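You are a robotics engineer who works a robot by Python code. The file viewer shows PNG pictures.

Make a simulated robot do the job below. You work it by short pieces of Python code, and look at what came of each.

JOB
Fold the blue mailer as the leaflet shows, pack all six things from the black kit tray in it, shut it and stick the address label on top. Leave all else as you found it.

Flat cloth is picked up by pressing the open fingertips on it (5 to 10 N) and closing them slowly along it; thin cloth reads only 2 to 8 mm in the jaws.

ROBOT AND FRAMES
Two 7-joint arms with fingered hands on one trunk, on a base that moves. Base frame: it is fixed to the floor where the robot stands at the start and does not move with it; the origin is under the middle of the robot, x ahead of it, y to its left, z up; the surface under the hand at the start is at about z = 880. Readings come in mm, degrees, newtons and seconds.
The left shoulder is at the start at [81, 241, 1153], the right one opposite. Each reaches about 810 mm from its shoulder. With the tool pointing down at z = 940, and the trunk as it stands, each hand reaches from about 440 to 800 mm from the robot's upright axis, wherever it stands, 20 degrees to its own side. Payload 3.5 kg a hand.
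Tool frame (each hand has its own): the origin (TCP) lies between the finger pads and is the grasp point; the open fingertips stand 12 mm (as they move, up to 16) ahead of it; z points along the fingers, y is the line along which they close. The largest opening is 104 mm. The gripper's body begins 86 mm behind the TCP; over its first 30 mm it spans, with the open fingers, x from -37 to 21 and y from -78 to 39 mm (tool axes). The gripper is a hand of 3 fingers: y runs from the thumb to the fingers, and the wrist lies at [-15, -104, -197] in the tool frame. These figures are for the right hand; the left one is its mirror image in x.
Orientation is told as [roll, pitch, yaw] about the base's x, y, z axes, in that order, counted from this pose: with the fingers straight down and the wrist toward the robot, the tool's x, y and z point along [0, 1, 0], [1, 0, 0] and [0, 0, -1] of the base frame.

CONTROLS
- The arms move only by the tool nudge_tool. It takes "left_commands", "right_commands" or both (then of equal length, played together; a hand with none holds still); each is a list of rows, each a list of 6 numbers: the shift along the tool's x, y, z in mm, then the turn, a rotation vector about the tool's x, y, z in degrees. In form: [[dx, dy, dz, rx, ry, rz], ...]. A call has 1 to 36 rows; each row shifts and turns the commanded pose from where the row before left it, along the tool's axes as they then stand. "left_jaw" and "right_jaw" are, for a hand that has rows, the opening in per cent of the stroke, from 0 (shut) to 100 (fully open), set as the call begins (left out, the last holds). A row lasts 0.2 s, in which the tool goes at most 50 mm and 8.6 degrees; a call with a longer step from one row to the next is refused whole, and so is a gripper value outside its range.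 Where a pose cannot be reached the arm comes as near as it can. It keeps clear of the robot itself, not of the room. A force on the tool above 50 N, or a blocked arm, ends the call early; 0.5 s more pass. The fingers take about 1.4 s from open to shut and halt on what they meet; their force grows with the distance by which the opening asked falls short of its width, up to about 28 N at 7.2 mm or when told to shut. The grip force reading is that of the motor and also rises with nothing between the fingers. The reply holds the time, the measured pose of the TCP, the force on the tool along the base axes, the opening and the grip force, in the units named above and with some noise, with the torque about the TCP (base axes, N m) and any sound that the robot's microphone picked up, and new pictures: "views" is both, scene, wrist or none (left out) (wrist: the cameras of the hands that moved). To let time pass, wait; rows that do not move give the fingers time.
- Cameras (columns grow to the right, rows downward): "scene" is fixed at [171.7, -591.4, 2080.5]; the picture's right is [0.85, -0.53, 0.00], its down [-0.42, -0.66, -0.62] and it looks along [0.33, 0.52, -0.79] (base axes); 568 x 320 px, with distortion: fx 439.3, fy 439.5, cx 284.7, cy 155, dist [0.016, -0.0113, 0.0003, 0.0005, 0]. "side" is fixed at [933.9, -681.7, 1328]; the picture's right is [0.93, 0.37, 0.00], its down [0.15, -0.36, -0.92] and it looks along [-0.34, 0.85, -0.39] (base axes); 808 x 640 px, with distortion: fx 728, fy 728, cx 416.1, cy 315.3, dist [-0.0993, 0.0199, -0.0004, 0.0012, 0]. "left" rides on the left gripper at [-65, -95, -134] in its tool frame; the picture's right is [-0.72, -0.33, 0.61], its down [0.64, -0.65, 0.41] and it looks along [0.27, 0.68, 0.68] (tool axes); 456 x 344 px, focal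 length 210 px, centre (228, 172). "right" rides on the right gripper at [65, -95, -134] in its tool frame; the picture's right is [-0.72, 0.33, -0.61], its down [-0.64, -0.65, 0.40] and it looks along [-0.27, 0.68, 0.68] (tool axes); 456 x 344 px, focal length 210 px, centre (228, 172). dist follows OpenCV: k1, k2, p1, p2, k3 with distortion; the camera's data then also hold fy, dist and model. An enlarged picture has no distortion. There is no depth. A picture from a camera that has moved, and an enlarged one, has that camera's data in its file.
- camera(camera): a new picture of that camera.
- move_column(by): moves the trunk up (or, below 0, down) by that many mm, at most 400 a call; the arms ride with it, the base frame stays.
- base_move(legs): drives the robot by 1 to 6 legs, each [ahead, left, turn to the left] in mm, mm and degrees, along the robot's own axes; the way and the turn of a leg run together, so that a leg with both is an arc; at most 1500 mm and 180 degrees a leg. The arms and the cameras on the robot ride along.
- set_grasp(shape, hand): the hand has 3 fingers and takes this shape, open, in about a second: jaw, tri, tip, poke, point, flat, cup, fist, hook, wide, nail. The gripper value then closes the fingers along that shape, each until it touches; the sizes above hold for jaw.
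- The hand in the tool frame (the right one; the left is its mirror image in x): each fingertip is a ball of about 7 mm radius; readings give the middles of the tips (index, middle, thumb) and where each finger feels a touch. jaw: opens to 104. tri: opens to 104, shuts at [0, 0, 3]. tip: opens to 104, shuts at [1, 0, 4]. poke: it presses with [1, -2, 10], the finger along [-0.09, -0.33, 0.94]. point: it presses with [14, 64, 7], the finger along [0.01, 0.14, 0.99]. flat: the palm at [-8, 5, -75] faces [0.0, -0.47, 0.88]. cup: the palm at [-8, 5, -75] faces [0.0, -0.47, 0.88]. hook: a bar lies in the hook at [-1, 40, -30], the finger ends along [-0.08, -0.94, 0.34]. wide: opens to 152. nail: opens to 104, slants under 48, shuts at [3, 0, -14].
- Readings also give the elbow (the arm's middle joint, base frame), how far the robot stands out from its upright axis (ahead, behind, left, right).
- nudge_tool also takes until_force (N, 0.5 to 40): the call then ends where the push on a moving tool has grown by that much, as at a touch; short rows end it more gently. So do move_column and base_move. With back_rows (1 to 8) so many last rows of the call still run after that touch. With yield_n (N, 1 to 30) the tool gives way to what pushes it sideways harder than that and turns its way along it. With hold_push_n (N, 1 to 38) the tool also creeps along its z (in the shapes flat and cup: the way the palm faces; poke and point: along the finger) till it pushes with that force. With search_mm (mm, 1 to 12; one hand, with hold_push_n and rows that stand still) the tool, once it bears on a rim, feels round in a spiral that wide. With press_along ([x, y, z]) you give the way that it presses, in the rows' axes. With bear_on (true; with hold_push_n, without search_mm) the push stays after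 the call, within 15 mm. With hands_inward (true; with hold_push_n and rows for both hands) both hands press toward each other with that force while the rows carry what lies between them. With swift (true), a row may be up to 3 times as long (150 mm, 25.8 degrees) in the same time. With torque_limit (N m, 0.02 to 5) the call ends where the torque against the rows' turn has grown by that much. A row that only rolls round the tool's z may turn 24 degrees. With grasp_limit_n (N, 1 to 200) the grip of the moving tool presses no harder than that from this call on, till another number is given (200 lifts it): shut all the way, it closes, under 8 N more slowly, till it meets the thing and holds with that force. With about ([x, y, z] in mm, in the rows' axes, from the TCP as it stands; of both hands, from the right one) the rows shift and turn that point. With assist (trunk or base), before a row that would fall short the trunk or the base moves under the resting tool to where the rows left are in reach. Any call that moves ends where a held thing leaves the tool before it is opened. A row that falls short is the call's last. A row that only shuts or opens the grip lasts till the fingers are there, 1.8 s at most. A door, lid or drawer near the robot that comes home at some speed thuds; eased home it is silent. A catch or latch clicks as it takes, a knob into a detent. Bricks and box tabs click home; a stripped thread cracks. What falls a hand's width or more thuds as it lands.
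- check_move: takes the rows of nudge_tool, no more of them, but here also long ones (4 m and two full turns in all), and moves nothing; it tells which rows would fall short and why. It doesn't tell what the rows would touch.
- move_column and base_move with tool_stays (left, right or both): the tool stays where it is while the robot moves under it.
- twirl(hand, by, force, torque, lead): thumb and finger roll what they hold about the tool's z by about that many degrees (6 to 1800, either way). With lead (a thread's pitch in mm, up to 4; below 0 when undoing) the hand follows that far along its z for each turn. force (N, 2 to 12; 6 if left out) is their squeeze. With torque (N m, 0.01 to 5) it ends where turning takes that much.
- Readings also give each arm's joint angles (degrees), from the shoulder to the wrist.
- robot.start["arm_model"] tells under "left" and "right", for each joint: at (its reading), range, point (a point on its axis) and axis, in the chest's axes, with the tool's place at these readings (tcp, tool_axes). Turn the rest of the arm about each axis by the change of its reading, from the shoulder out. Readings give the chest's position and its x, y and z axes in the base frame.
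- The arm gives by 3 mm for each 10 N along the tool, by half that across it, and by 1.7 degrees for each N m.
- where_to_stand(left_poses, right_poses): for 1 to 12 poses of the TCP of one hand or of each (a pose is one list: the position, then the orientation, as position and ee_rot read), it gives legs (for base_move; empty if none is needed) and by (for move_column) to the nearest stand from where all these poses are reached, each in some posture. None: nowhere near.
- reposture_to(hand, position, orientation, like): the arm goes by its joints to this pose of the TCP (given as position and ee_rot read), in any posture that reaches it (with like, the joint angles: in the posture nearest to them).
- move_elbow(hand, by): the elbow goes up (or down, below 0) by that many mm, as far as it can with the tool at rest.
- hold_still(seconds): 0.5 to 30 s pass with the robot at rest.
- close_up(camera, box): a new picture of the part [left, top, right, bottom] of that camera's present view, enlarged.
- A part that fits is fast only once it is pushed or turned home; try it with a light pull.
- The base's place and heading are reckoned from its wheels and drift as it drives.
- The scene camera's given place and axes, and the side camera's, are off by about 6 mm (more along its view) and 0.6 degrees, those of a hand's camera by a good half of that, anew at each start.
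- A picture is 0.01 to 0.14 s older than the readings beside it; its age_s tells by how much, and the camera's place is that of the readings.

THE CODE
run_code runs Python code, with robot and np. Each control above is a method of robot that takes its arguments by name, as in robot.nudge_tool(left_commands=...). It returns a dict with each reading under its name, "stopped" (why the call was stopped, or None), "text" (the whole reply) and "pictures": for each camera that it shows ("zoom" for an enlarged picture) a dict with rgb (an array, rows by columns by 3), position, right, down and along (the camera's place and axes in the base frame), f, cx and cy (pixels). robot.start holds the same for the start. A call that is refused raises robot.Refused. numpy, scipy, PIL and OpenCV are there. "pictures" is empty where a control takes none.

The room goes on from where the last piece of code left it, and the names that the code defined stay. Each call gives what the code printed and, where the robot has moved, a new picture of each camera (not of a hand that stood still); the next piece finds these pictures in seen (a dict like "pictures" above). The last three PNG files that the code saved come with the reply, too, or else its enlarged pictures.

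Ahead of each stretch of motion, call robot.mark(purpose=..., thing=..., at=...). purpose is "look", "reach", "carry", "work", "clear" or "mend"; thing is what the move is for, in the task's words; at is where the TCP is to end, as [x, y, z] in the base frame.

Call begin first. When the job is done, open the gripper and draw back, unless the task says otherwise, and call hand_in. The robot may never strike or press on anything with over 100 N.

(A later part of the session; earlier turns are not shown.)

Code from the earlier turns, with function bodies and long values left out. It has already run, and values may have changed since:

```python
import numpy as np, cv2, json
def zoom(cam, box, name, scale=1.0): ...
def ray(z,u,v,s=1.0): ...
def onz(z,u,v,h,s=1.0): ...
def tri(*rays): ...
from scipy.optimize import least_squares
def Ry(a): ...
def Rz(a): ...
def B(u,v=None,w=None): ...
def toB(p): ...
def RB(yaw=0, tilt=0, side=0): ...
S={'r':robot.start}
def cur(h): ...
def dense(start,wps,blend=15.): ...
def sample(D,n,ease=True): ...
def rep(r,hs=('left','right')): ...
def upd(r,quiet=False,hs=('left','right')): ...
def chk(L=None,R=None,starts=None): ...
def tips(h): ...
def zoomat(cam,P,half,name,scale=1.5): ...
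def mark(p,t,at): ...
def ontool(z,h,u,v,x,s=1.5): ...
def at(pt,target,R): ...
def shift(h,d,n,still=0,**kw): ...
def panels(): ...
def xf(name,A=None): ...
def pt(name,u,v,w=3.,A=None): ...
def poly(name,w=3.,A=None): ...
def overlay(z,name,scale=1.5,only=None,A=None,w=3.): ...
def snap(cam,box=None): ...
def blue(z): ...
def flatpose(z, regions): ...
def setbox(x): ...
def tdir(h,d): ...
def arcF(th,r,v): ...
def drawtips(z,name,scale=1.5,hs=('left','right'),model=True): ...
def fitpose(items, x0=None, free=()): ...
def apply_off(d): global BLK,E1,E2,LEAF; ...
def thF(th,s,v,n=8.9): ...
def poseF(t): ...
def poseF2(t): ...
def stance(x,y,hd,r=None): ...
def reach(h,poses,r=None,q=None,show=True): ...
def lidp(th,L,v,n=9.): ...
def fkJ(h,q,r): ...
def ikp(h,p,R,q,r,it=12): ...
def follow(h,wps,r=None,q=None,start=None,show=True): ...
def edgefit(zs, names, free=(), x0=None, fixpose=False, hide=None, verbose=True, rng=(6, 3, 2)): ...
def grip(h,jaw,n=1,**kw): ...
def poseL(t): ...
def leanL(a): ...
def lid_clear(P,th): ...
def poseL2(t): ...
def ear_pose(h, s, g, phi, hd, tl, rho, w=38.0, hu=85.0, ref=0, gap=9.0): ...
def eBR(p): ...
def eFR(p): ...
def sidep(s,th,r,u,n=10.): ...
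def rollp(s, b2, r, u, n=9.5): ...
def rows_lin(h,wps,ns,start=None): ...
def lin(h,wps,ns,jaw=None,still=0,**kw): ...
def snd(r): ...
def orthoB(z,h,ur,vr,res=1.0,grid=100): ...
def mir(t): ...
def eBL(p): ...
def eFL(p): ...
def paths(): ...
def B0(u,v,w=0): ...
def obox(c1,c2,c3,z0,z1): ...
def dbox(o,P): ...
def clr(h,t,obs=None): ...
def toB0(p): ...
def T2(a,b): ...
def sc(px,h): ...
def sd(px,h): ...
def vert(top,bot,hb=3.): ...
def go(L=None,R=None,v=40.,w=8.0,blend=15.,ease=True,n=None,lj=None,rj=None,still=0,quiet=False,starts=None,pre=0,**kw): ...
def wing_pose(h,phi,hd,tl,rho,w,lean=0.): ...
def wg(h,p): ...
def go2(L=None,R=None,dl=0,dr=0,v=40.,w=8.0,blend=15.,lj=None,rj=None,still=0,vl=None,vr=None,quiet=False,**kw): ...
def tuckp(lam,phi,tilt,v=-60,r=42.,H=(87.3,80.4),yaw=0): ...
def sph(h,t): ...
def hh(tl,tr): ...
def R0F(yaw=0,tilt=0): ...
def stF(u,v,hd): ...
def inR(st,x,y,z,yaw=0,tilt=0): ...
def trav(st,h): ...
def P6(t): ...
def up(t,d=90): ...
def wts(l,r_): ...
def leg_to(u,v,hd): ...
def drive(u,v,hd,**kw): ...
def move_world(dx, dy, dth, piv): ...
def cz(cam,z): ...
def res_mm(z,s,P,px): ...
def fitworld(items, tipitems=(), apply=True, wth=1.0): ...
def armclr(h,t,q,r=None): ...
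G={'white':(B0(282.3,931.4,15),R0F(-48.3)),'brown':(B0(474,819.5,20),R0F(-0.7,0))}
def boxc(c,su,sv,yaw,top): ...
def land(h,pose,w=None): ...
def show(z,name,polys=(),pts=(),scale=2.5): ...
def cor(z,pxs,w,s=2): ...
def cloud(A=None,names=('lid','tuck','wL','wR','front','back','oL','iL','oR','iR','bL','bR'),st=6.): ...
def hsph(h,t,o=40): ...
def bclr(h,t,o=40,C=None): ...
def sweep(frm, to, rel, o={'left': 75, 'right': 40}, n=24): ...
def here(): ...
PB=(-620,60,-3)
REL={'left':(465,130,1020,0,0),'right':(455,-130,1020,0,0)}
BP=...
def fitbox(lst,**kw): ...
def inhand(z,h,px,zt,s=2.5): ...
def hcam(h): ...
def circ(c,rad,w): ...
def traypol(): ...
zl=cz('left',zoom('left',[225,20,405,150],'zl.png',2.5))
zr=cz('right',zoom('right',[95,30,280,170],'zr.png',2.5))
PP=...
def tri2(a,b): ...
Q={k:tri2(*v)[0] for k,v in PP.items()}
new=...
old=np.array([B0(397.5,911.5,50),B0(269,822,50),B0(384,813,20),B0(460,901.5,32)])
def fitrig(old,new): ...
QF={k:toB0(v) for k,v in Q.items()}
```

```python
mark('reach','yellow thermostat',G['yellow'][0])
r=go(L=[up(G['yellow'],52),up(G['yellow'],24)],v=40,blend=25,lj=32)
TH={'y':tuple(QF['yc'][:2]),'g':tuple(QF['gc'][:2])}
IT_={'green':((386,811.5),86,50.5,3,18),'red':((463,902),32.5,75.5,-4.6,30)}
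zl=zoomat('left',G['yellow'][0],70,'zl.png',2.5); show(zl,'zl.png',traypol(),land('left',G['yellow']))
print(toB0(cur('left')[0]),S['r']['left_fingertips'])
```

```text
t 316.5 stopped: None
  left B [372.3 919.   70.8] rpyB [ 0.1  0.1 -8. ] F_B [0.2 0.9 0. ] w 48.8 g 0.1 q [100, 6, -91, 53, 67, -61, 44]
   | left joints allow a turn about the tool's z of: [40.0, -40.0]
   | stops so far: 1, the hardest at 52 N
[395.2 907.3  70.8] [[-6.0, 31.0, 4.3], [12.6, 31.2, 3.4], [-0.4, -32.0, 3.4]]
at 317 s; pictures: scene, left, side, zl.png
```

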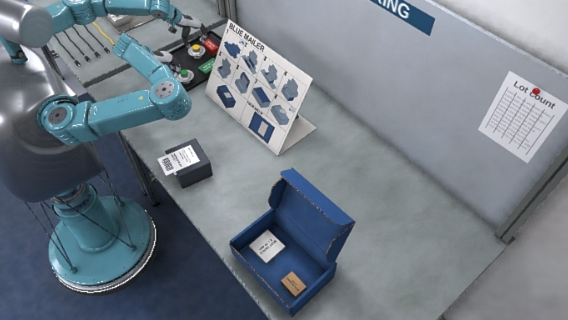

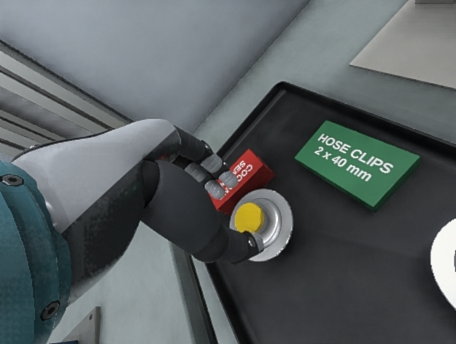

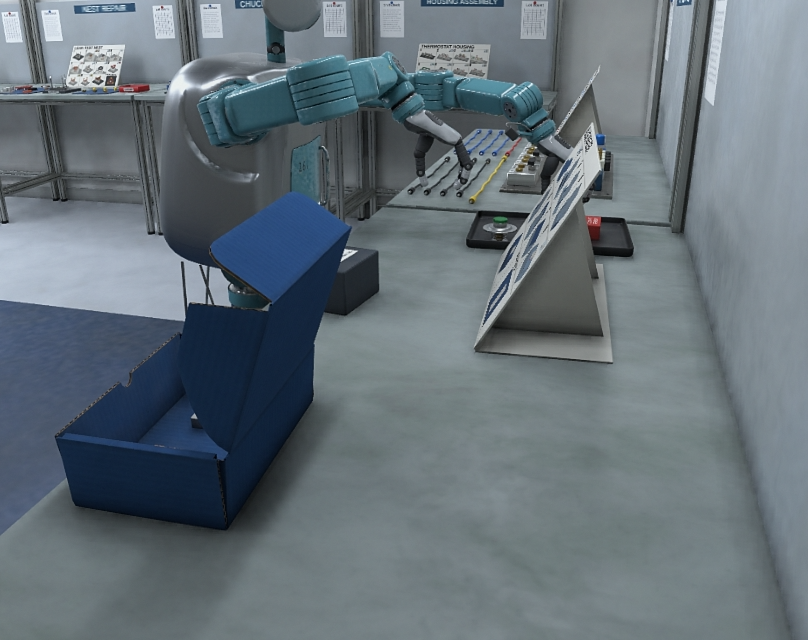

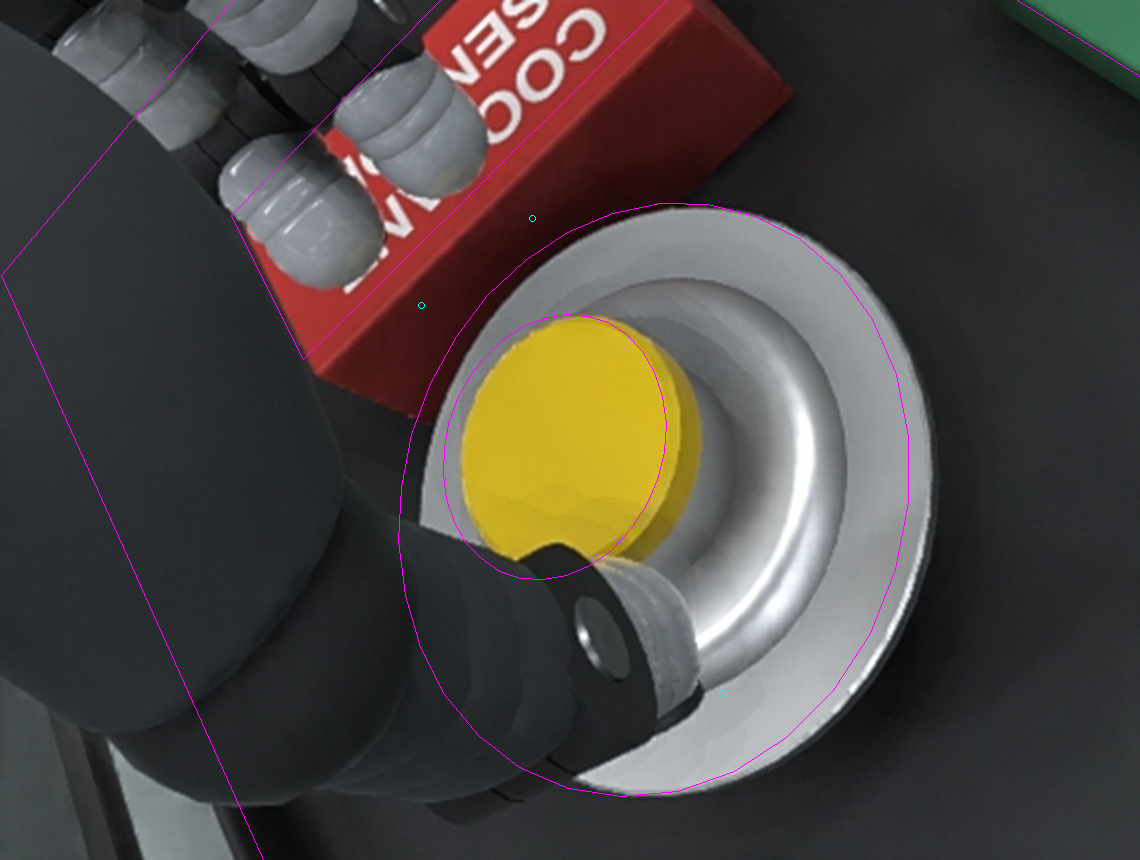

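```python
G['yellow']=(B0(395.0,908.2,48),R0F(-10))
r=go(L=[G['yellow']],v=6,until_force=2.5)
print(toB0(cur('left')[0]))
if not r['stopped']:
    r=grip('left',0,grasp_limit_n=16); print(r['left_fingertips'])
    zl=zoomat('left',G['yellow'][0],70,'zl.png',2.0)
```

```text
t 318.3 stopped: None
  left B [370.6 923.6  49.5] rpyB [ 0.1  0.  -8. ] F_B [0.2 0.3 0.4] w 48.8 g 0.1 q [98, 7, -92, 53, 65, -59, 44]
   | left joints allow a turn about the tool's z of: [40.0, -40.0]
   | stops so far: 1, the hardest at 52 N
[393.7 911.9  49.5]
t 321.0 stopped: None
  left B [370.7 921.7  49.7] rpyB [ 0.1  0.  -8. ] F_B [ 0.8 -0.1  0.5] w 22.2 g 14.5 q [98, 7, -92, 53, 65, -59, 45]
   | left_mean force: [-0.13, 0.06, 0.12]
   | left_touch: [[-4.9, 13.9, 3.7], [7.7, 11.7, 4.8], [-0.9, -15.1, 3.2]]
   | right_mean force: [0.06, -0.01, -0.1]
   | left joints allow a turn about the tool's z of: [40.0, -40.0]
   | stops so far: 1, the hardest at 52 N
[[-6.7, 18.1, 3.9], [11.5, 16.3, 3.8], [-0.4, -19.8, 2.6]]
[[-6.7, 18.1, 3.9], [11.5, 16.3, 3.8], [-0.4, -19.8, 2.6]]
at 321 s; pictures: scene, left, side, zl.png
```

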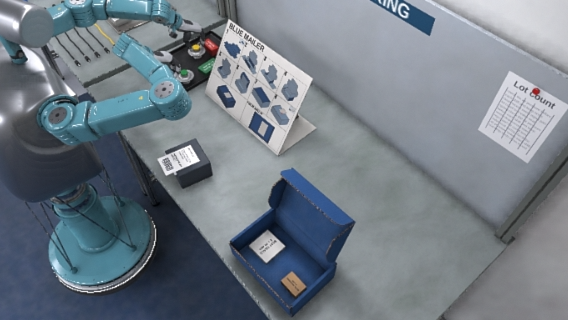

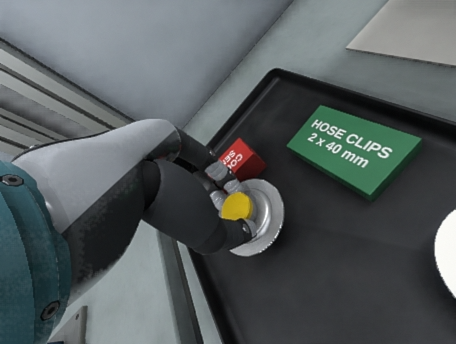

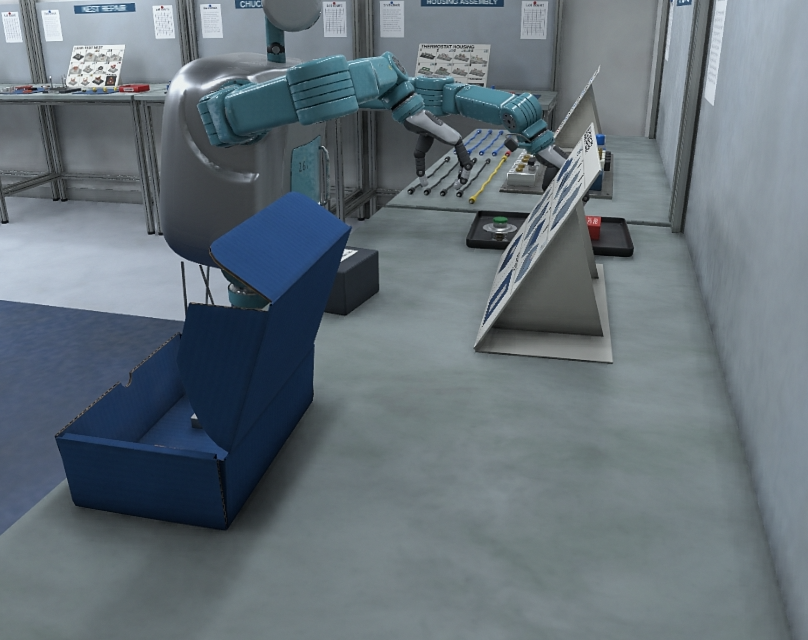

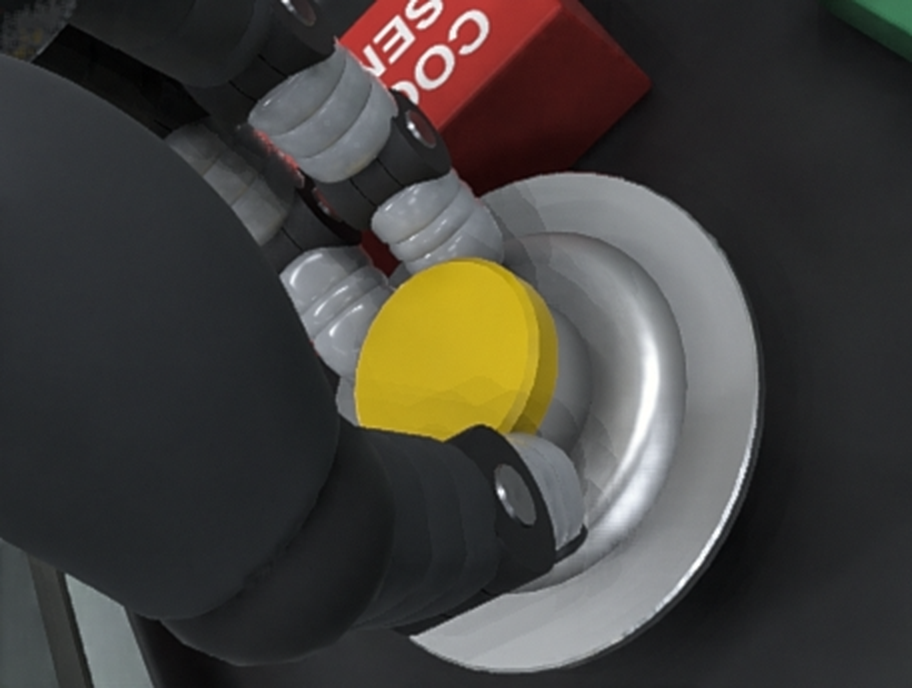

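```python
RELy=(470,135,1042,0,0)
tl=inR(S['r'],*RELy)
mark('carry','yellow thermostat to the mailer',B([14,68,62]))
r=go(L=[up(cur('left'),85),tl],v=34,blend=35)
G['green']=(B0(386,813.5,16.5),R0F(3))
wr=[up(G['green'],85),up(G['green'],26)]
q,_=follow('right',wr); D=dense(cur('right'),wr,25)
print(min(hh(cur('left'),t)[0] for t in sample(D,30,False)),min(armclr('right',t,q) for t in sample(D,10,False)),np.round([toB0(t[0]) for t in sample(D,10,False)]).tolist())
if not r['stopped'] and r['left_gripper_width']>18:
    mark('reach','green box',G['green'][0])
    r=go(R=wr,v=40,blend=25,rj=100)
    zr=zoomat('right',G['green'][0],130,'zr.png',2.5); show(zr,'zr.png',traypol(),land('right',G['green'],18))
    print(toB0(cur('right')[0]),r['right_fingertips'])
```

```text
t 324.0 stopped: None
  left B [ 141.2 1022.5  160.1] rpyB [-0.1 -0.2  1.4] F_B [ 0.5  0.8 -0.6] w 23.1 g 15.7 q [114, 44, -87, 128, 69, -90, 84]
   | left_touch: [[-4.9, 14.8, 3.3], [8.0, 12.0, 3.1], [-1.3, -14.6, 2.8]]
   | left joints allow a turn about the tool's z of: [230.0, -130.0]
   | stops so far: 1, the hardest at 52 N
   right [104, 12, -93, 60, 67, -65, 51] err 0.0 margin 19 elbowB [ 63. 606. 295.]
   right [98, 12, -95, 60, 62, -60, 54] err 0.0 margin 35 elbowB [ 64. 606. 265.]
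89 (84, 52) [[181.0, 759.0, 132.0], [210.0, 767.0, 128.0], [239.0, 775.0, 123.0], [268.0, 782.0, 119.0], [297.0, 790.0, 115.0], [326.0, 798.0, 110.0], [354.0, 805.0, 105.0], [376.0, 811.0, 94.0], [385.0, 813.0, 72.0], [386.0, 814.0, 42.0]]
t 326.3 stopped: None
  right B [366.2 824.2  43.4] rpyB [0.1 0.1 4.8] F_B [ 1.1 -0.3  0.1] w 97.2 g 0.1 q [98, 12, -95, 60, 62, -60, 55]
   | left_touch: [[-4.6, 13.9, 3.6], [8.3, 11.5, 3.8], [-0.8, -14.9, 3.2]]
   | right joints allow a turn about the tool's z of: [50.0, -60.0]
   | stops so far: 1, the hardest at 52 N
[385.9 812.8  43.4] [[6.3, 57.6, 2.9], [-11.3, 59.0, 3.7], [-0.2, -60.5, 0.5]]
at 328 s; pictures: scene, right, left, side, zr.png
```

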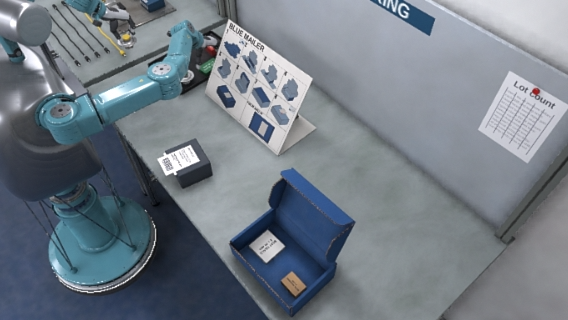

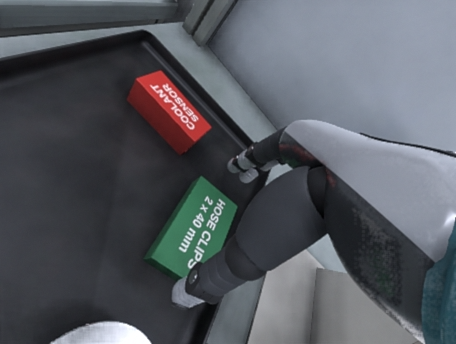

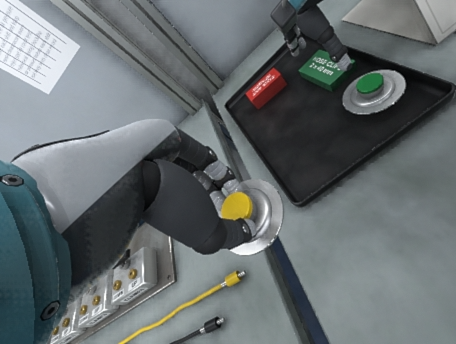

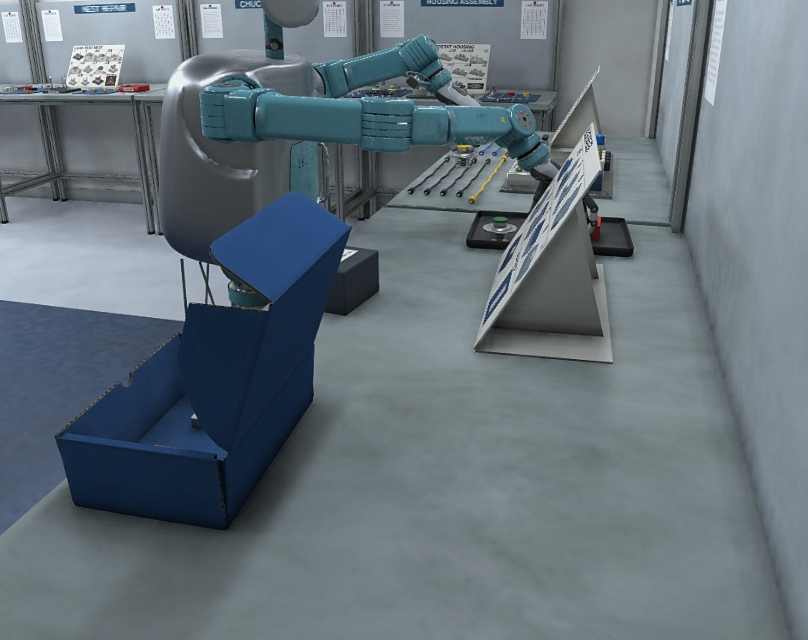

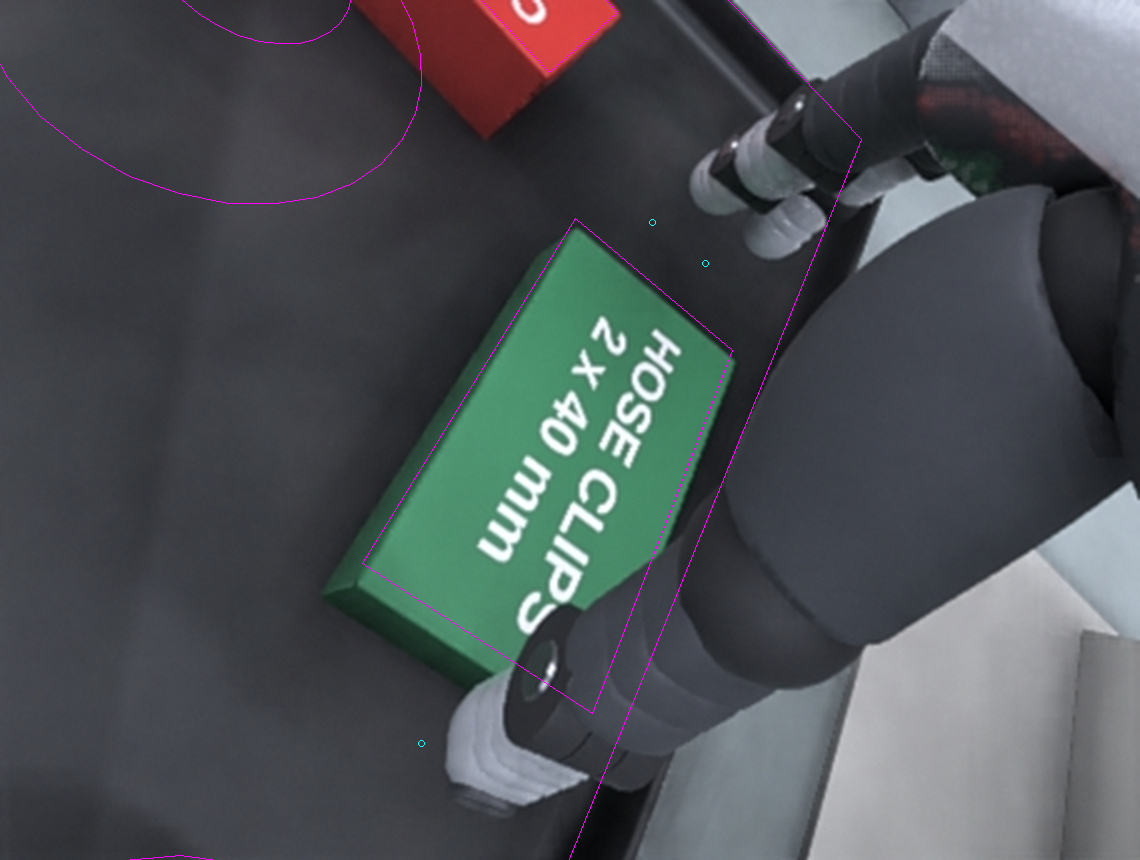

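```python
c=cor(zr,[(577,227),(736,361),(356,585)],19,2.5); print(c,(c[1]+c[2])/2)
G['green']=(B0(383.5,813.3,16.5),R0F(2.8))
r=go(R=[G['green']],v=6,until_force=3)
print(toB0(cur('right')[0]))
if not r['stopped']:
    r=grip('right',0,grasp_limit_n=14); print(r['right_fingertips'])
```

```text
[[425.1 837.8  19. ]
 [427.7 786.9  19. ]
 [338.3 833.6  19. ]] [383.  810.3  19. ]
t 331.2 stopped: None
  right B [363.9 823.2  17.5] rpyB [0.1 0.1 4.8] F_B [ 0.3  0.5 -0.2] w 97.2 g 0.1 q [95, 12, -96, 60, 59, -58, 56]
   | left_touch: [[-4.9, 14.3, 3.2], [8.8, 12.1, 2.7], [-1.6, -14.7, 2.9]]
   | right joints allow a turn about the tool's z of: [50.0, -50.0]
   | stops so far: 1, the hardest at 52 N
[383.5 811.8  17.5]
t 332.7 stopped: None
  right B [363.9 823.   17.6] rpyB [0.1 0.1 4.8] F_B [ 0.2  0.1 -0.3] w 87.6 g 7.9 q [95, 12, -96, 60, 59, -58, 56]
   | left_mean force: [-0.1, 0.13, -0.96]
   | left_touch: [[-4.5, 13.4, 2.9], [7.8, 11.8, 2.6], [-2.4, -14.8, 3.4]]
   | right_mean force: [-0.25, -0.31, -0.12]
   | right_touch: [-, [-10.8, 40.7, 4.3], [-0.3, -44.5, -2.1]]
   | right joints allow a turn about the tool's z of: [50.0, -50.0]
   | stops so far: 1, the hardest at 52 N
[[5.5, 52.5, 5.9], [-10.6, 46.0, 3.9], [-0.5, -53.2, 2.8]]
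[[5.5, 52.5, 5.9], [-10.6, 46.0, 3.9], [-0.5, -53.2, 2.8]]
at 333 s; pictures: scene, right, side
```

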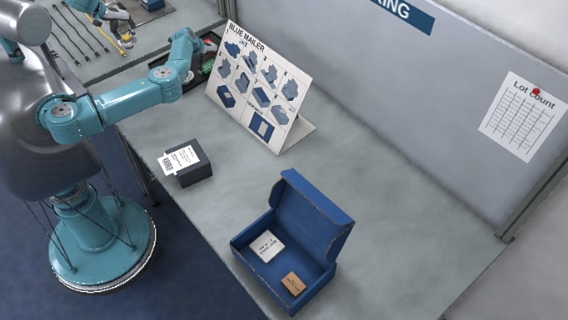

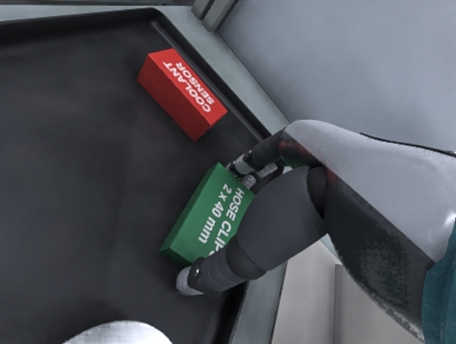

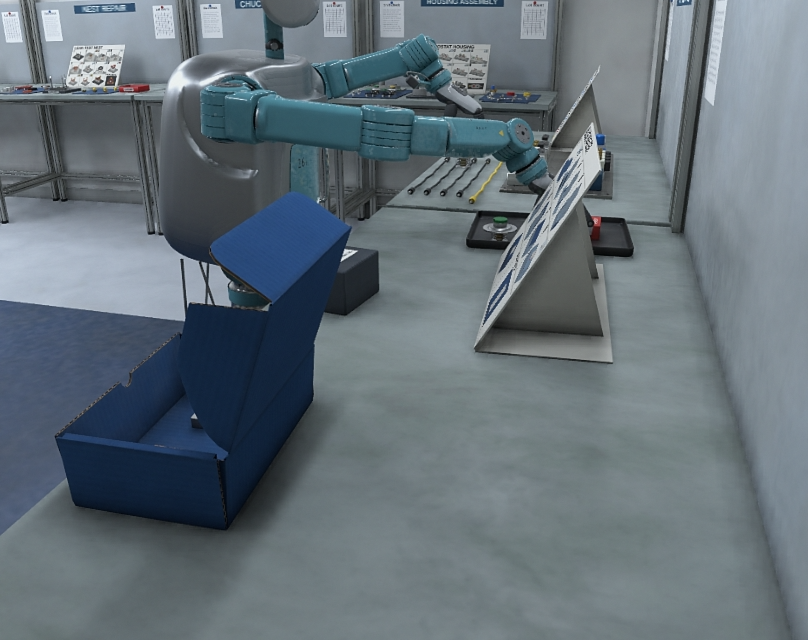

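```python
r=upd(robot.hold_still(seconds=0.6)); print(r['right_fingertips'])
zr=zoomat('right',G['green'][0],100,'zr.png',2.0)
```

```text
t 333.3 stopped: None
  left B [ 141.3 1022.4  160.4] rpyB [-0.1 -0.1  1.4] F_B [ 0.7 -0.1 -0.3] w 22.4 g 16.1 q [114, 44, -88, 128, 68, -89, 84]
  right B [363.6 823.1  17.9] rpyB [0.1 0.2 4.8] F_B [-0.7  0.3  1. ] w 86.5 g 13.9 q [95, 12, -96, 60, 59, -58, 56]
   | left_mean force: [0.1, -0.05, -1.33]
   | left_touch: [[-4.3, 13.1, 2.7], [8.3, 12.3, 3.4], [-1.5, -14.7, 3.1]]
   | right_mean force: [-0.37, -0.03, 0.64]
   | right_touch: [[6.0, 42.2, -4.4], [-10.3, 42.3, 3.8], [-0.1, -42.0, 0.9]]
   | stops so far: 1, the hardest at 52 N
[[3.9, 48.1, 4.6], [-10.2, 47.0, 4.2], [0.1, -47.5, 4.4]]
at 333 s; pictures: scene, side, zr.png
```

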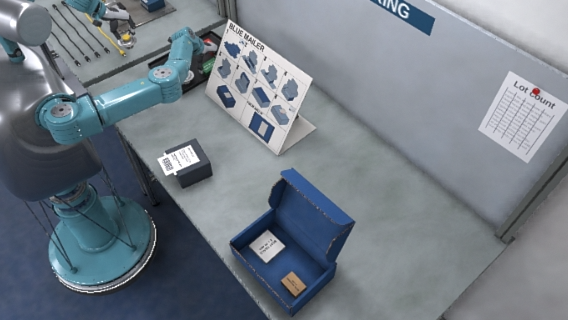

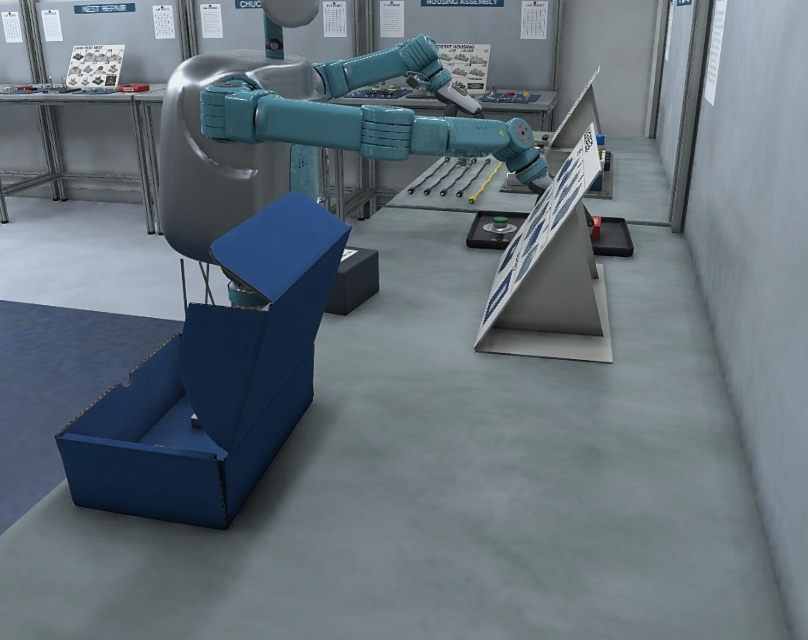

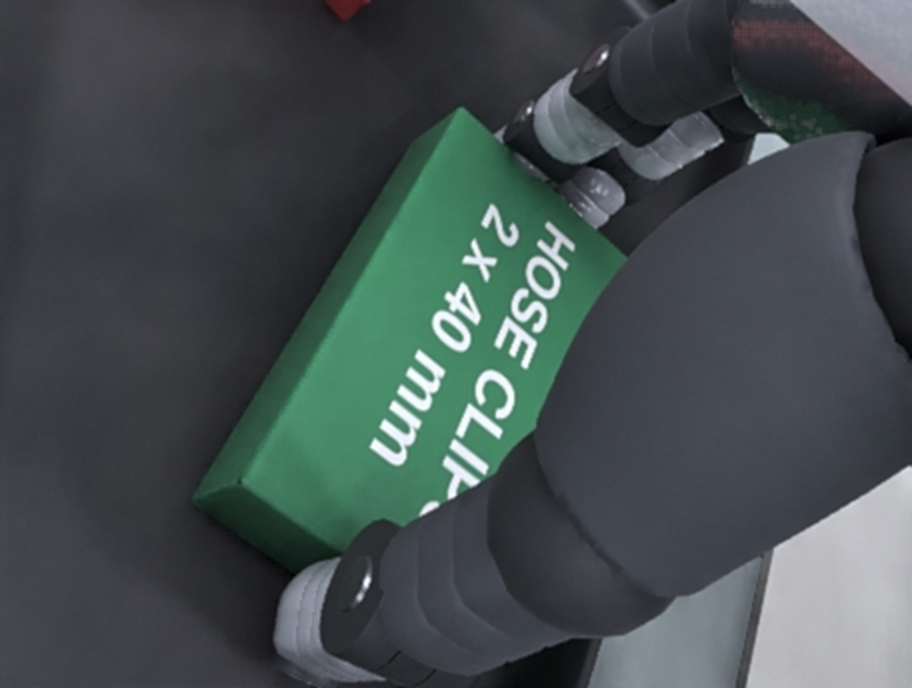

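```python
mark('carry','green box and yellow thermostat to the mailer',B([0,-7,17]))
tr=inR(S['r'],*REL['right'])
r=go(R=[up(cur('right'),105),tr],v=36,blend=35)
print(sweep(here(),np.array(PB,float),{'left':RELy,'right':REL['right']},{'left':25,'right':87}))
if not r['stopped'] and r['right_gripper_width']>75 and r['left_gripper_width']>18:
    r=drive(-625,72,-3)
    zl=hcam('left'); zr=hcam('right'); overlay(zl,'zl.png',2.5); overlay(zr,'zr.png',2.5)
```

```text
t 336.2 stopped: None
  right B [134.7 755.8 137.5] rpyB [-0.3 -0.1  2.1] F_B [0.2 0.4 0.1] w 86.4 g 13.7 q [112, 42, -91, 131, 65, -89, 89]
   | left_touch: [[-4.4, 14.1, 3.3], [7.6, 12.8, 3.3], [-1.4, -15.7, 2.8]]
   | right_touch: [[6.1, 42.5, -4.3], [-10.8, 41.8, 3.9], [0.2, -42.4, 1.4]]
   | right joints allow a turn about the tool's z of: [130.0, -240.0]
   | stops so far: 1, the hardest at 52 N
{('left', 'box'): (83, 24), ('left', 'block'): (127, 15), ('left', 'leaf'): (225, 6), ('right', 'box'): (46, 18), ('right', 'block'): (106, 7), ('right', 'leaf'): (129, 0), ('base', 'u'): np.float64(-302.9698077144862)}
t 340.7 leg [-299. -820.   -3.] -> [-630.   66.] -4.0 stopped None []
at 341 s; pictures: scene, right, left, side, zl.png, zr.png
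```

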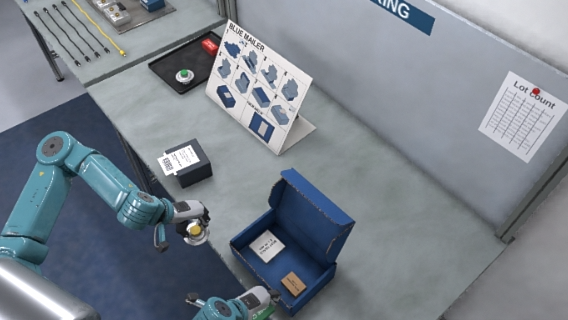

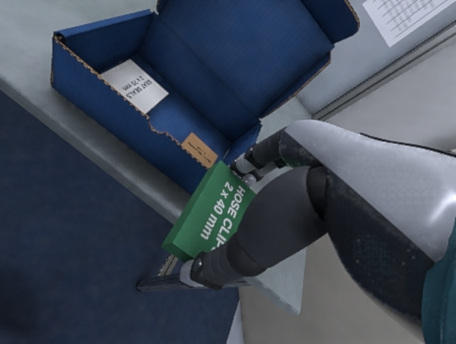

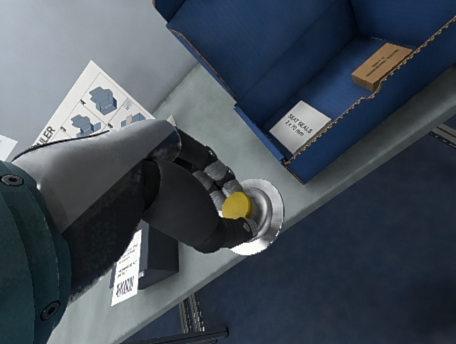

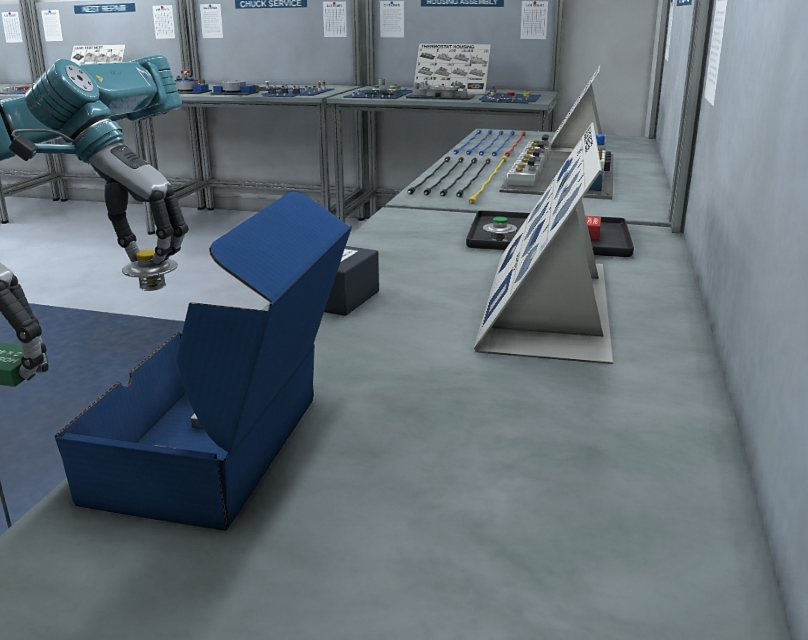

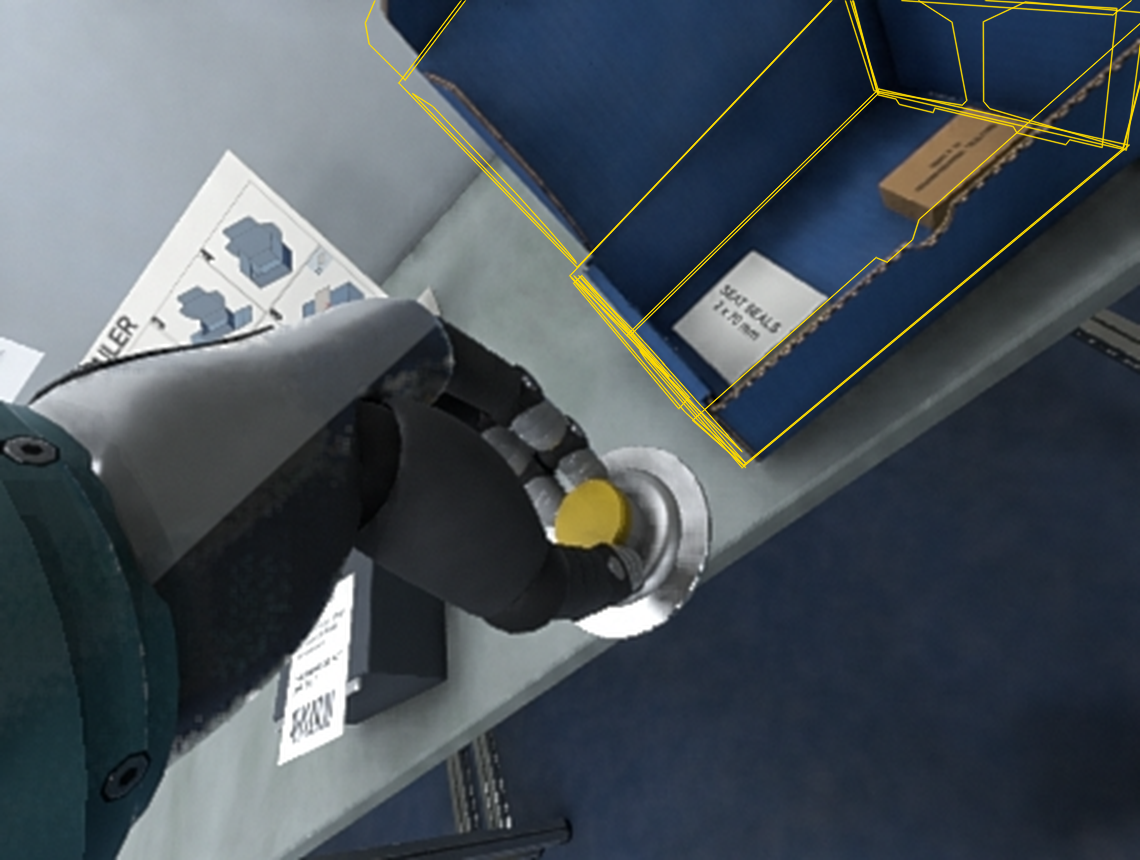

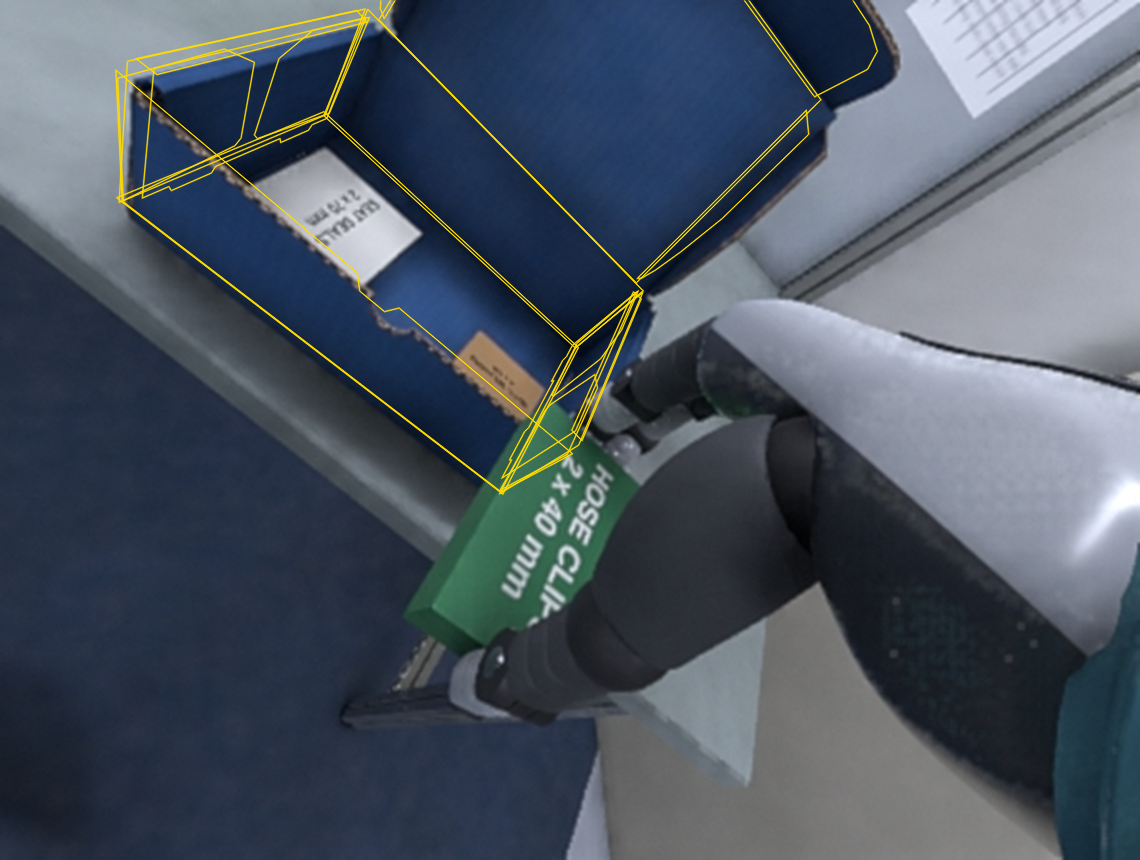

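```python
BP['ltR']=pt('lid',320,-115,1.5); BP['ltL']=pt('lid',320,115,1.5)
fitbox([(zl,'nL',(912,246)),(zl,'nR',(950,203)),(zl,'fbL',(762,459)),(zl,'ltL',(415,67)),(zr,'ftL',(133,85)),(zr,'nL',(372,292)),(zr,'nR',(414,330)),(zr,'fbL',(130,216)),(zr,'btR',(654,306)),(zr,'ltR',(835,116))])
overlay(zl,'zl.png',2.5); overlay(zr,'zr.png',2.5)
def corB(z,pxs,w,s=2.5): return np.round([toB(onz(z,u,v,880+w,s)) for u,v in pxs],1)
print('white',corB(zl,[(753,250),(674,328)],16.5),corB(zr,[(326,147),(423,233)],16.5))
print('brown',corB(zl,[(879,183),(963,108),(925,205)],22),corB(zr,[(479,329)],22))
print('green in hand',[np.round(inhand(zr,'right',q,-3)) for q in[(557,403),(434,611)]])
for h in('left','right'): print(h,toB(cur(h)[0]))
```

```text
drift [ -1.3 -11.8  -0.5] res [-3.7 -1.1 -0.5  0.6 -1.3  1.3 -1.6 -0.5 -0.7  4.6 -0.3  1.3 -0.8 -0.2  0.2  1.4  1.2  1.6 -2.2  0.9 -0.5]
white [[ 39.7  30.6  16.5]
 [ 37.  106.6  16.5]] [[ 40.9 107.9  16.5]
 [ 43.   31.1  16.5]]
brown [[  0.2 -40.6  22. ]
 [ -1.  -97.7  22. ]
 [-36.5 -38.8  22. ]] [[  1.5 -38.3  22. ]]
green in hand [array([22., 47., -3.]), array([ 24., -40.,  -3.])]
left [-153.5  174.4  160.9]
right [-175.3  -91.   136.5]
at 341 s; pictures: zl.png, zr.png
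```

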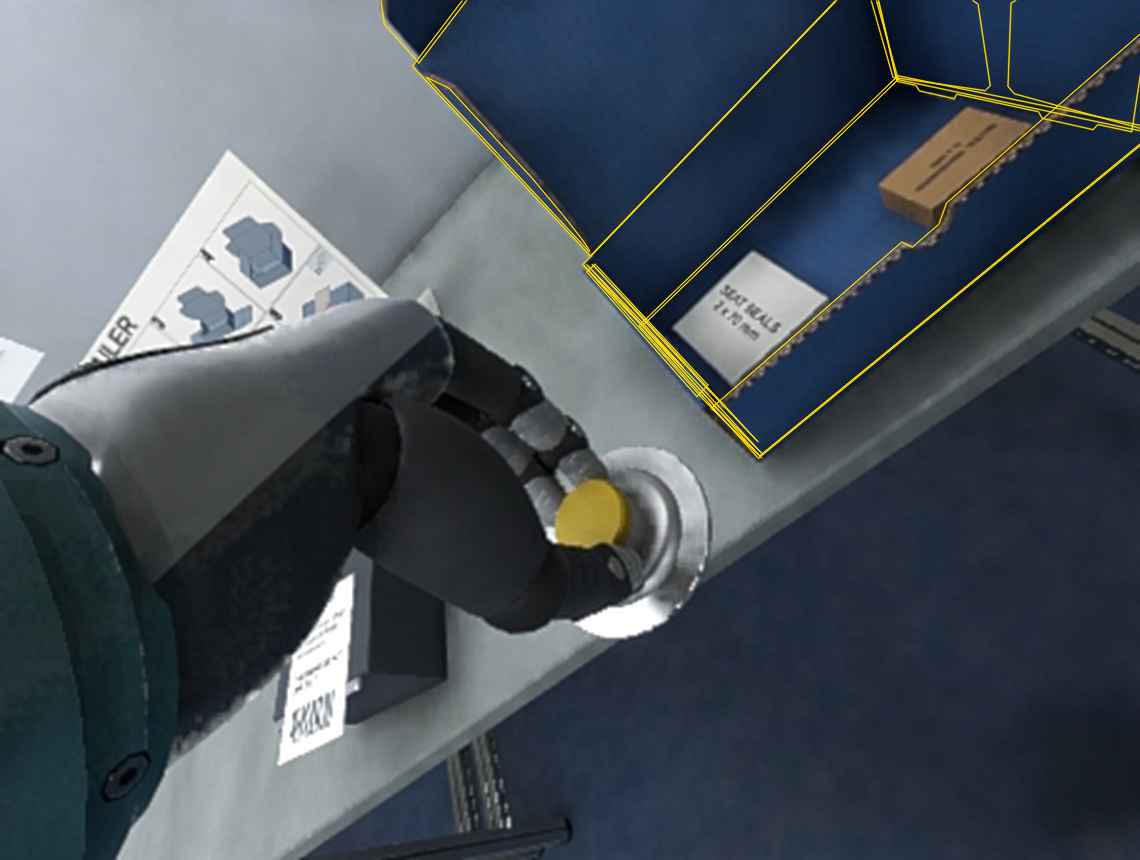

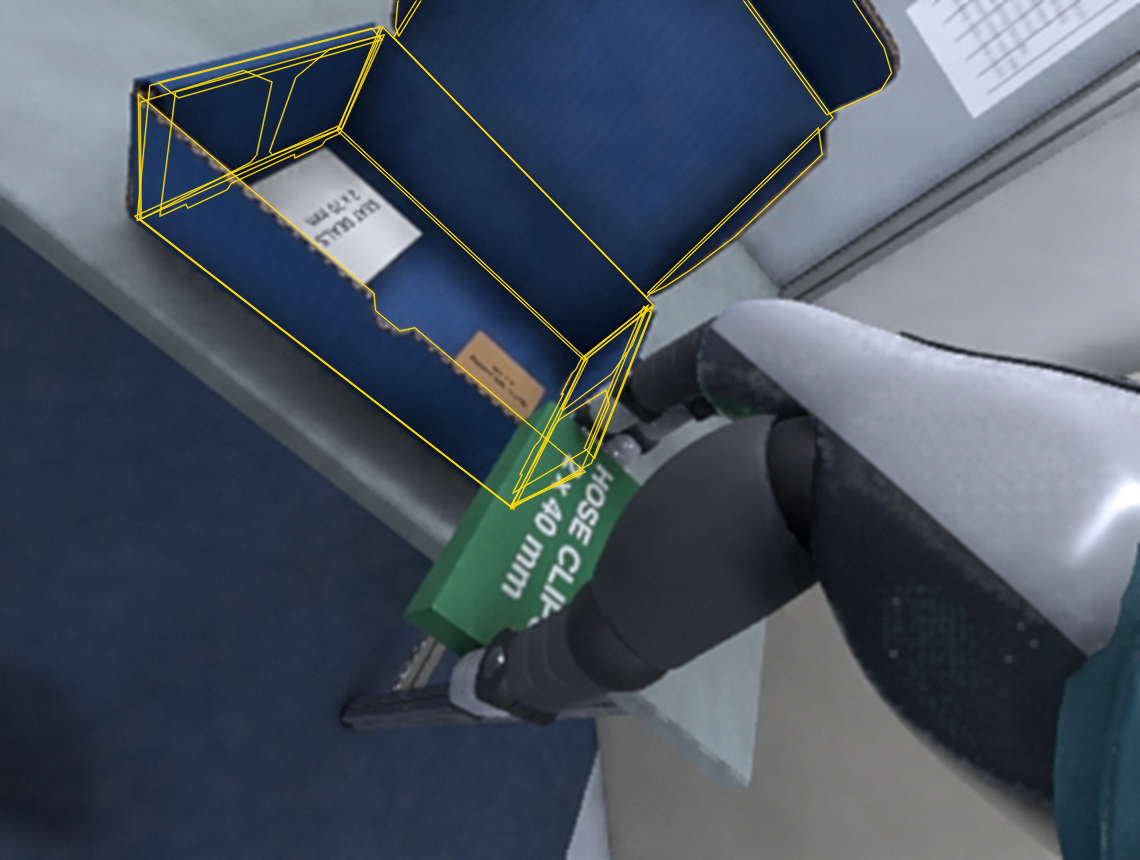

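```python
tG=(B([-1,-5,16]),RB())
wr=[(B([-3,-5,128]),RB()),up(tG,22)]
follow('right',wr)
D=dense(cur('right'),wr,30); print(min(bclr('right',t,87) for t in sample(D,30,False)),bclr('right',tG,100), min(hh(cur('left'),t)[0] for t in sample(D,30,False)), np.round([toB(t[0]) for t in sample(D,14,False)]).tolist())
mark('carry','green box into the mailer',tG[0])
r=go(R=wr,v=36,blend=30)
zr=hcam('right'); overlay(zr,'zr.png',2.5)
```

```text
right [107, 16, -92, 80, 63, -75, 67] err 0.0 margin 19 elbowB [-260. -255.  314.]
   right [98, 15, -96, 80, 55, -69, 71] err 0.0 margin 38 elbowB [-258. -253.  266.]
(19, 'back', 9) (14, 'back', 9) 72 [[-157.0, -82.0, 136.0], [-139.0, -73.0, 135.0], [-121.0, -64.0, 134.0], [-103.0, -55.0, 133.0], [-85.0, -46.0, 132.0], [-67.0, -37.0, 131.0], [-49.0, -28.0, 130.0], [-33.0, -20.0, 127.0], [-19.0, -13.0, 122.0], [-10.0, -8.0, 111.0], [-4.0, -6.0, 96.0], [-2.0, -5.0, 78.0], [-1.0, -5.0, 58.0], [-1.0, -5.0, 38.0]]
t 343.0 stopped: None
  right B [ 0.3 -2.6 36.6] rpyB [-0.1  0.2  0.1] F_B [ 0.7  0.6 -0.9] w 83.8 g 14.4 q [98, 15, -96, 80, 55, -69, 71]
   | left_touch: [[-5.1, 13.7, 2.8], [7.7, 12.0, 3.1], [-1.1, -15.2, 3.1]]
   | right_touch: [[6.6, 42.9, -5.1], [-9.9, 42.0, 4.4], [0.1, -42.3, 2.2]]
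   | right joints allow a turn about the tool's z of: [70.0, -90.0]
   | stops so far: 1, the hardest at 52 N
at 343 s; pictures: scene, right, side, zr.png
```

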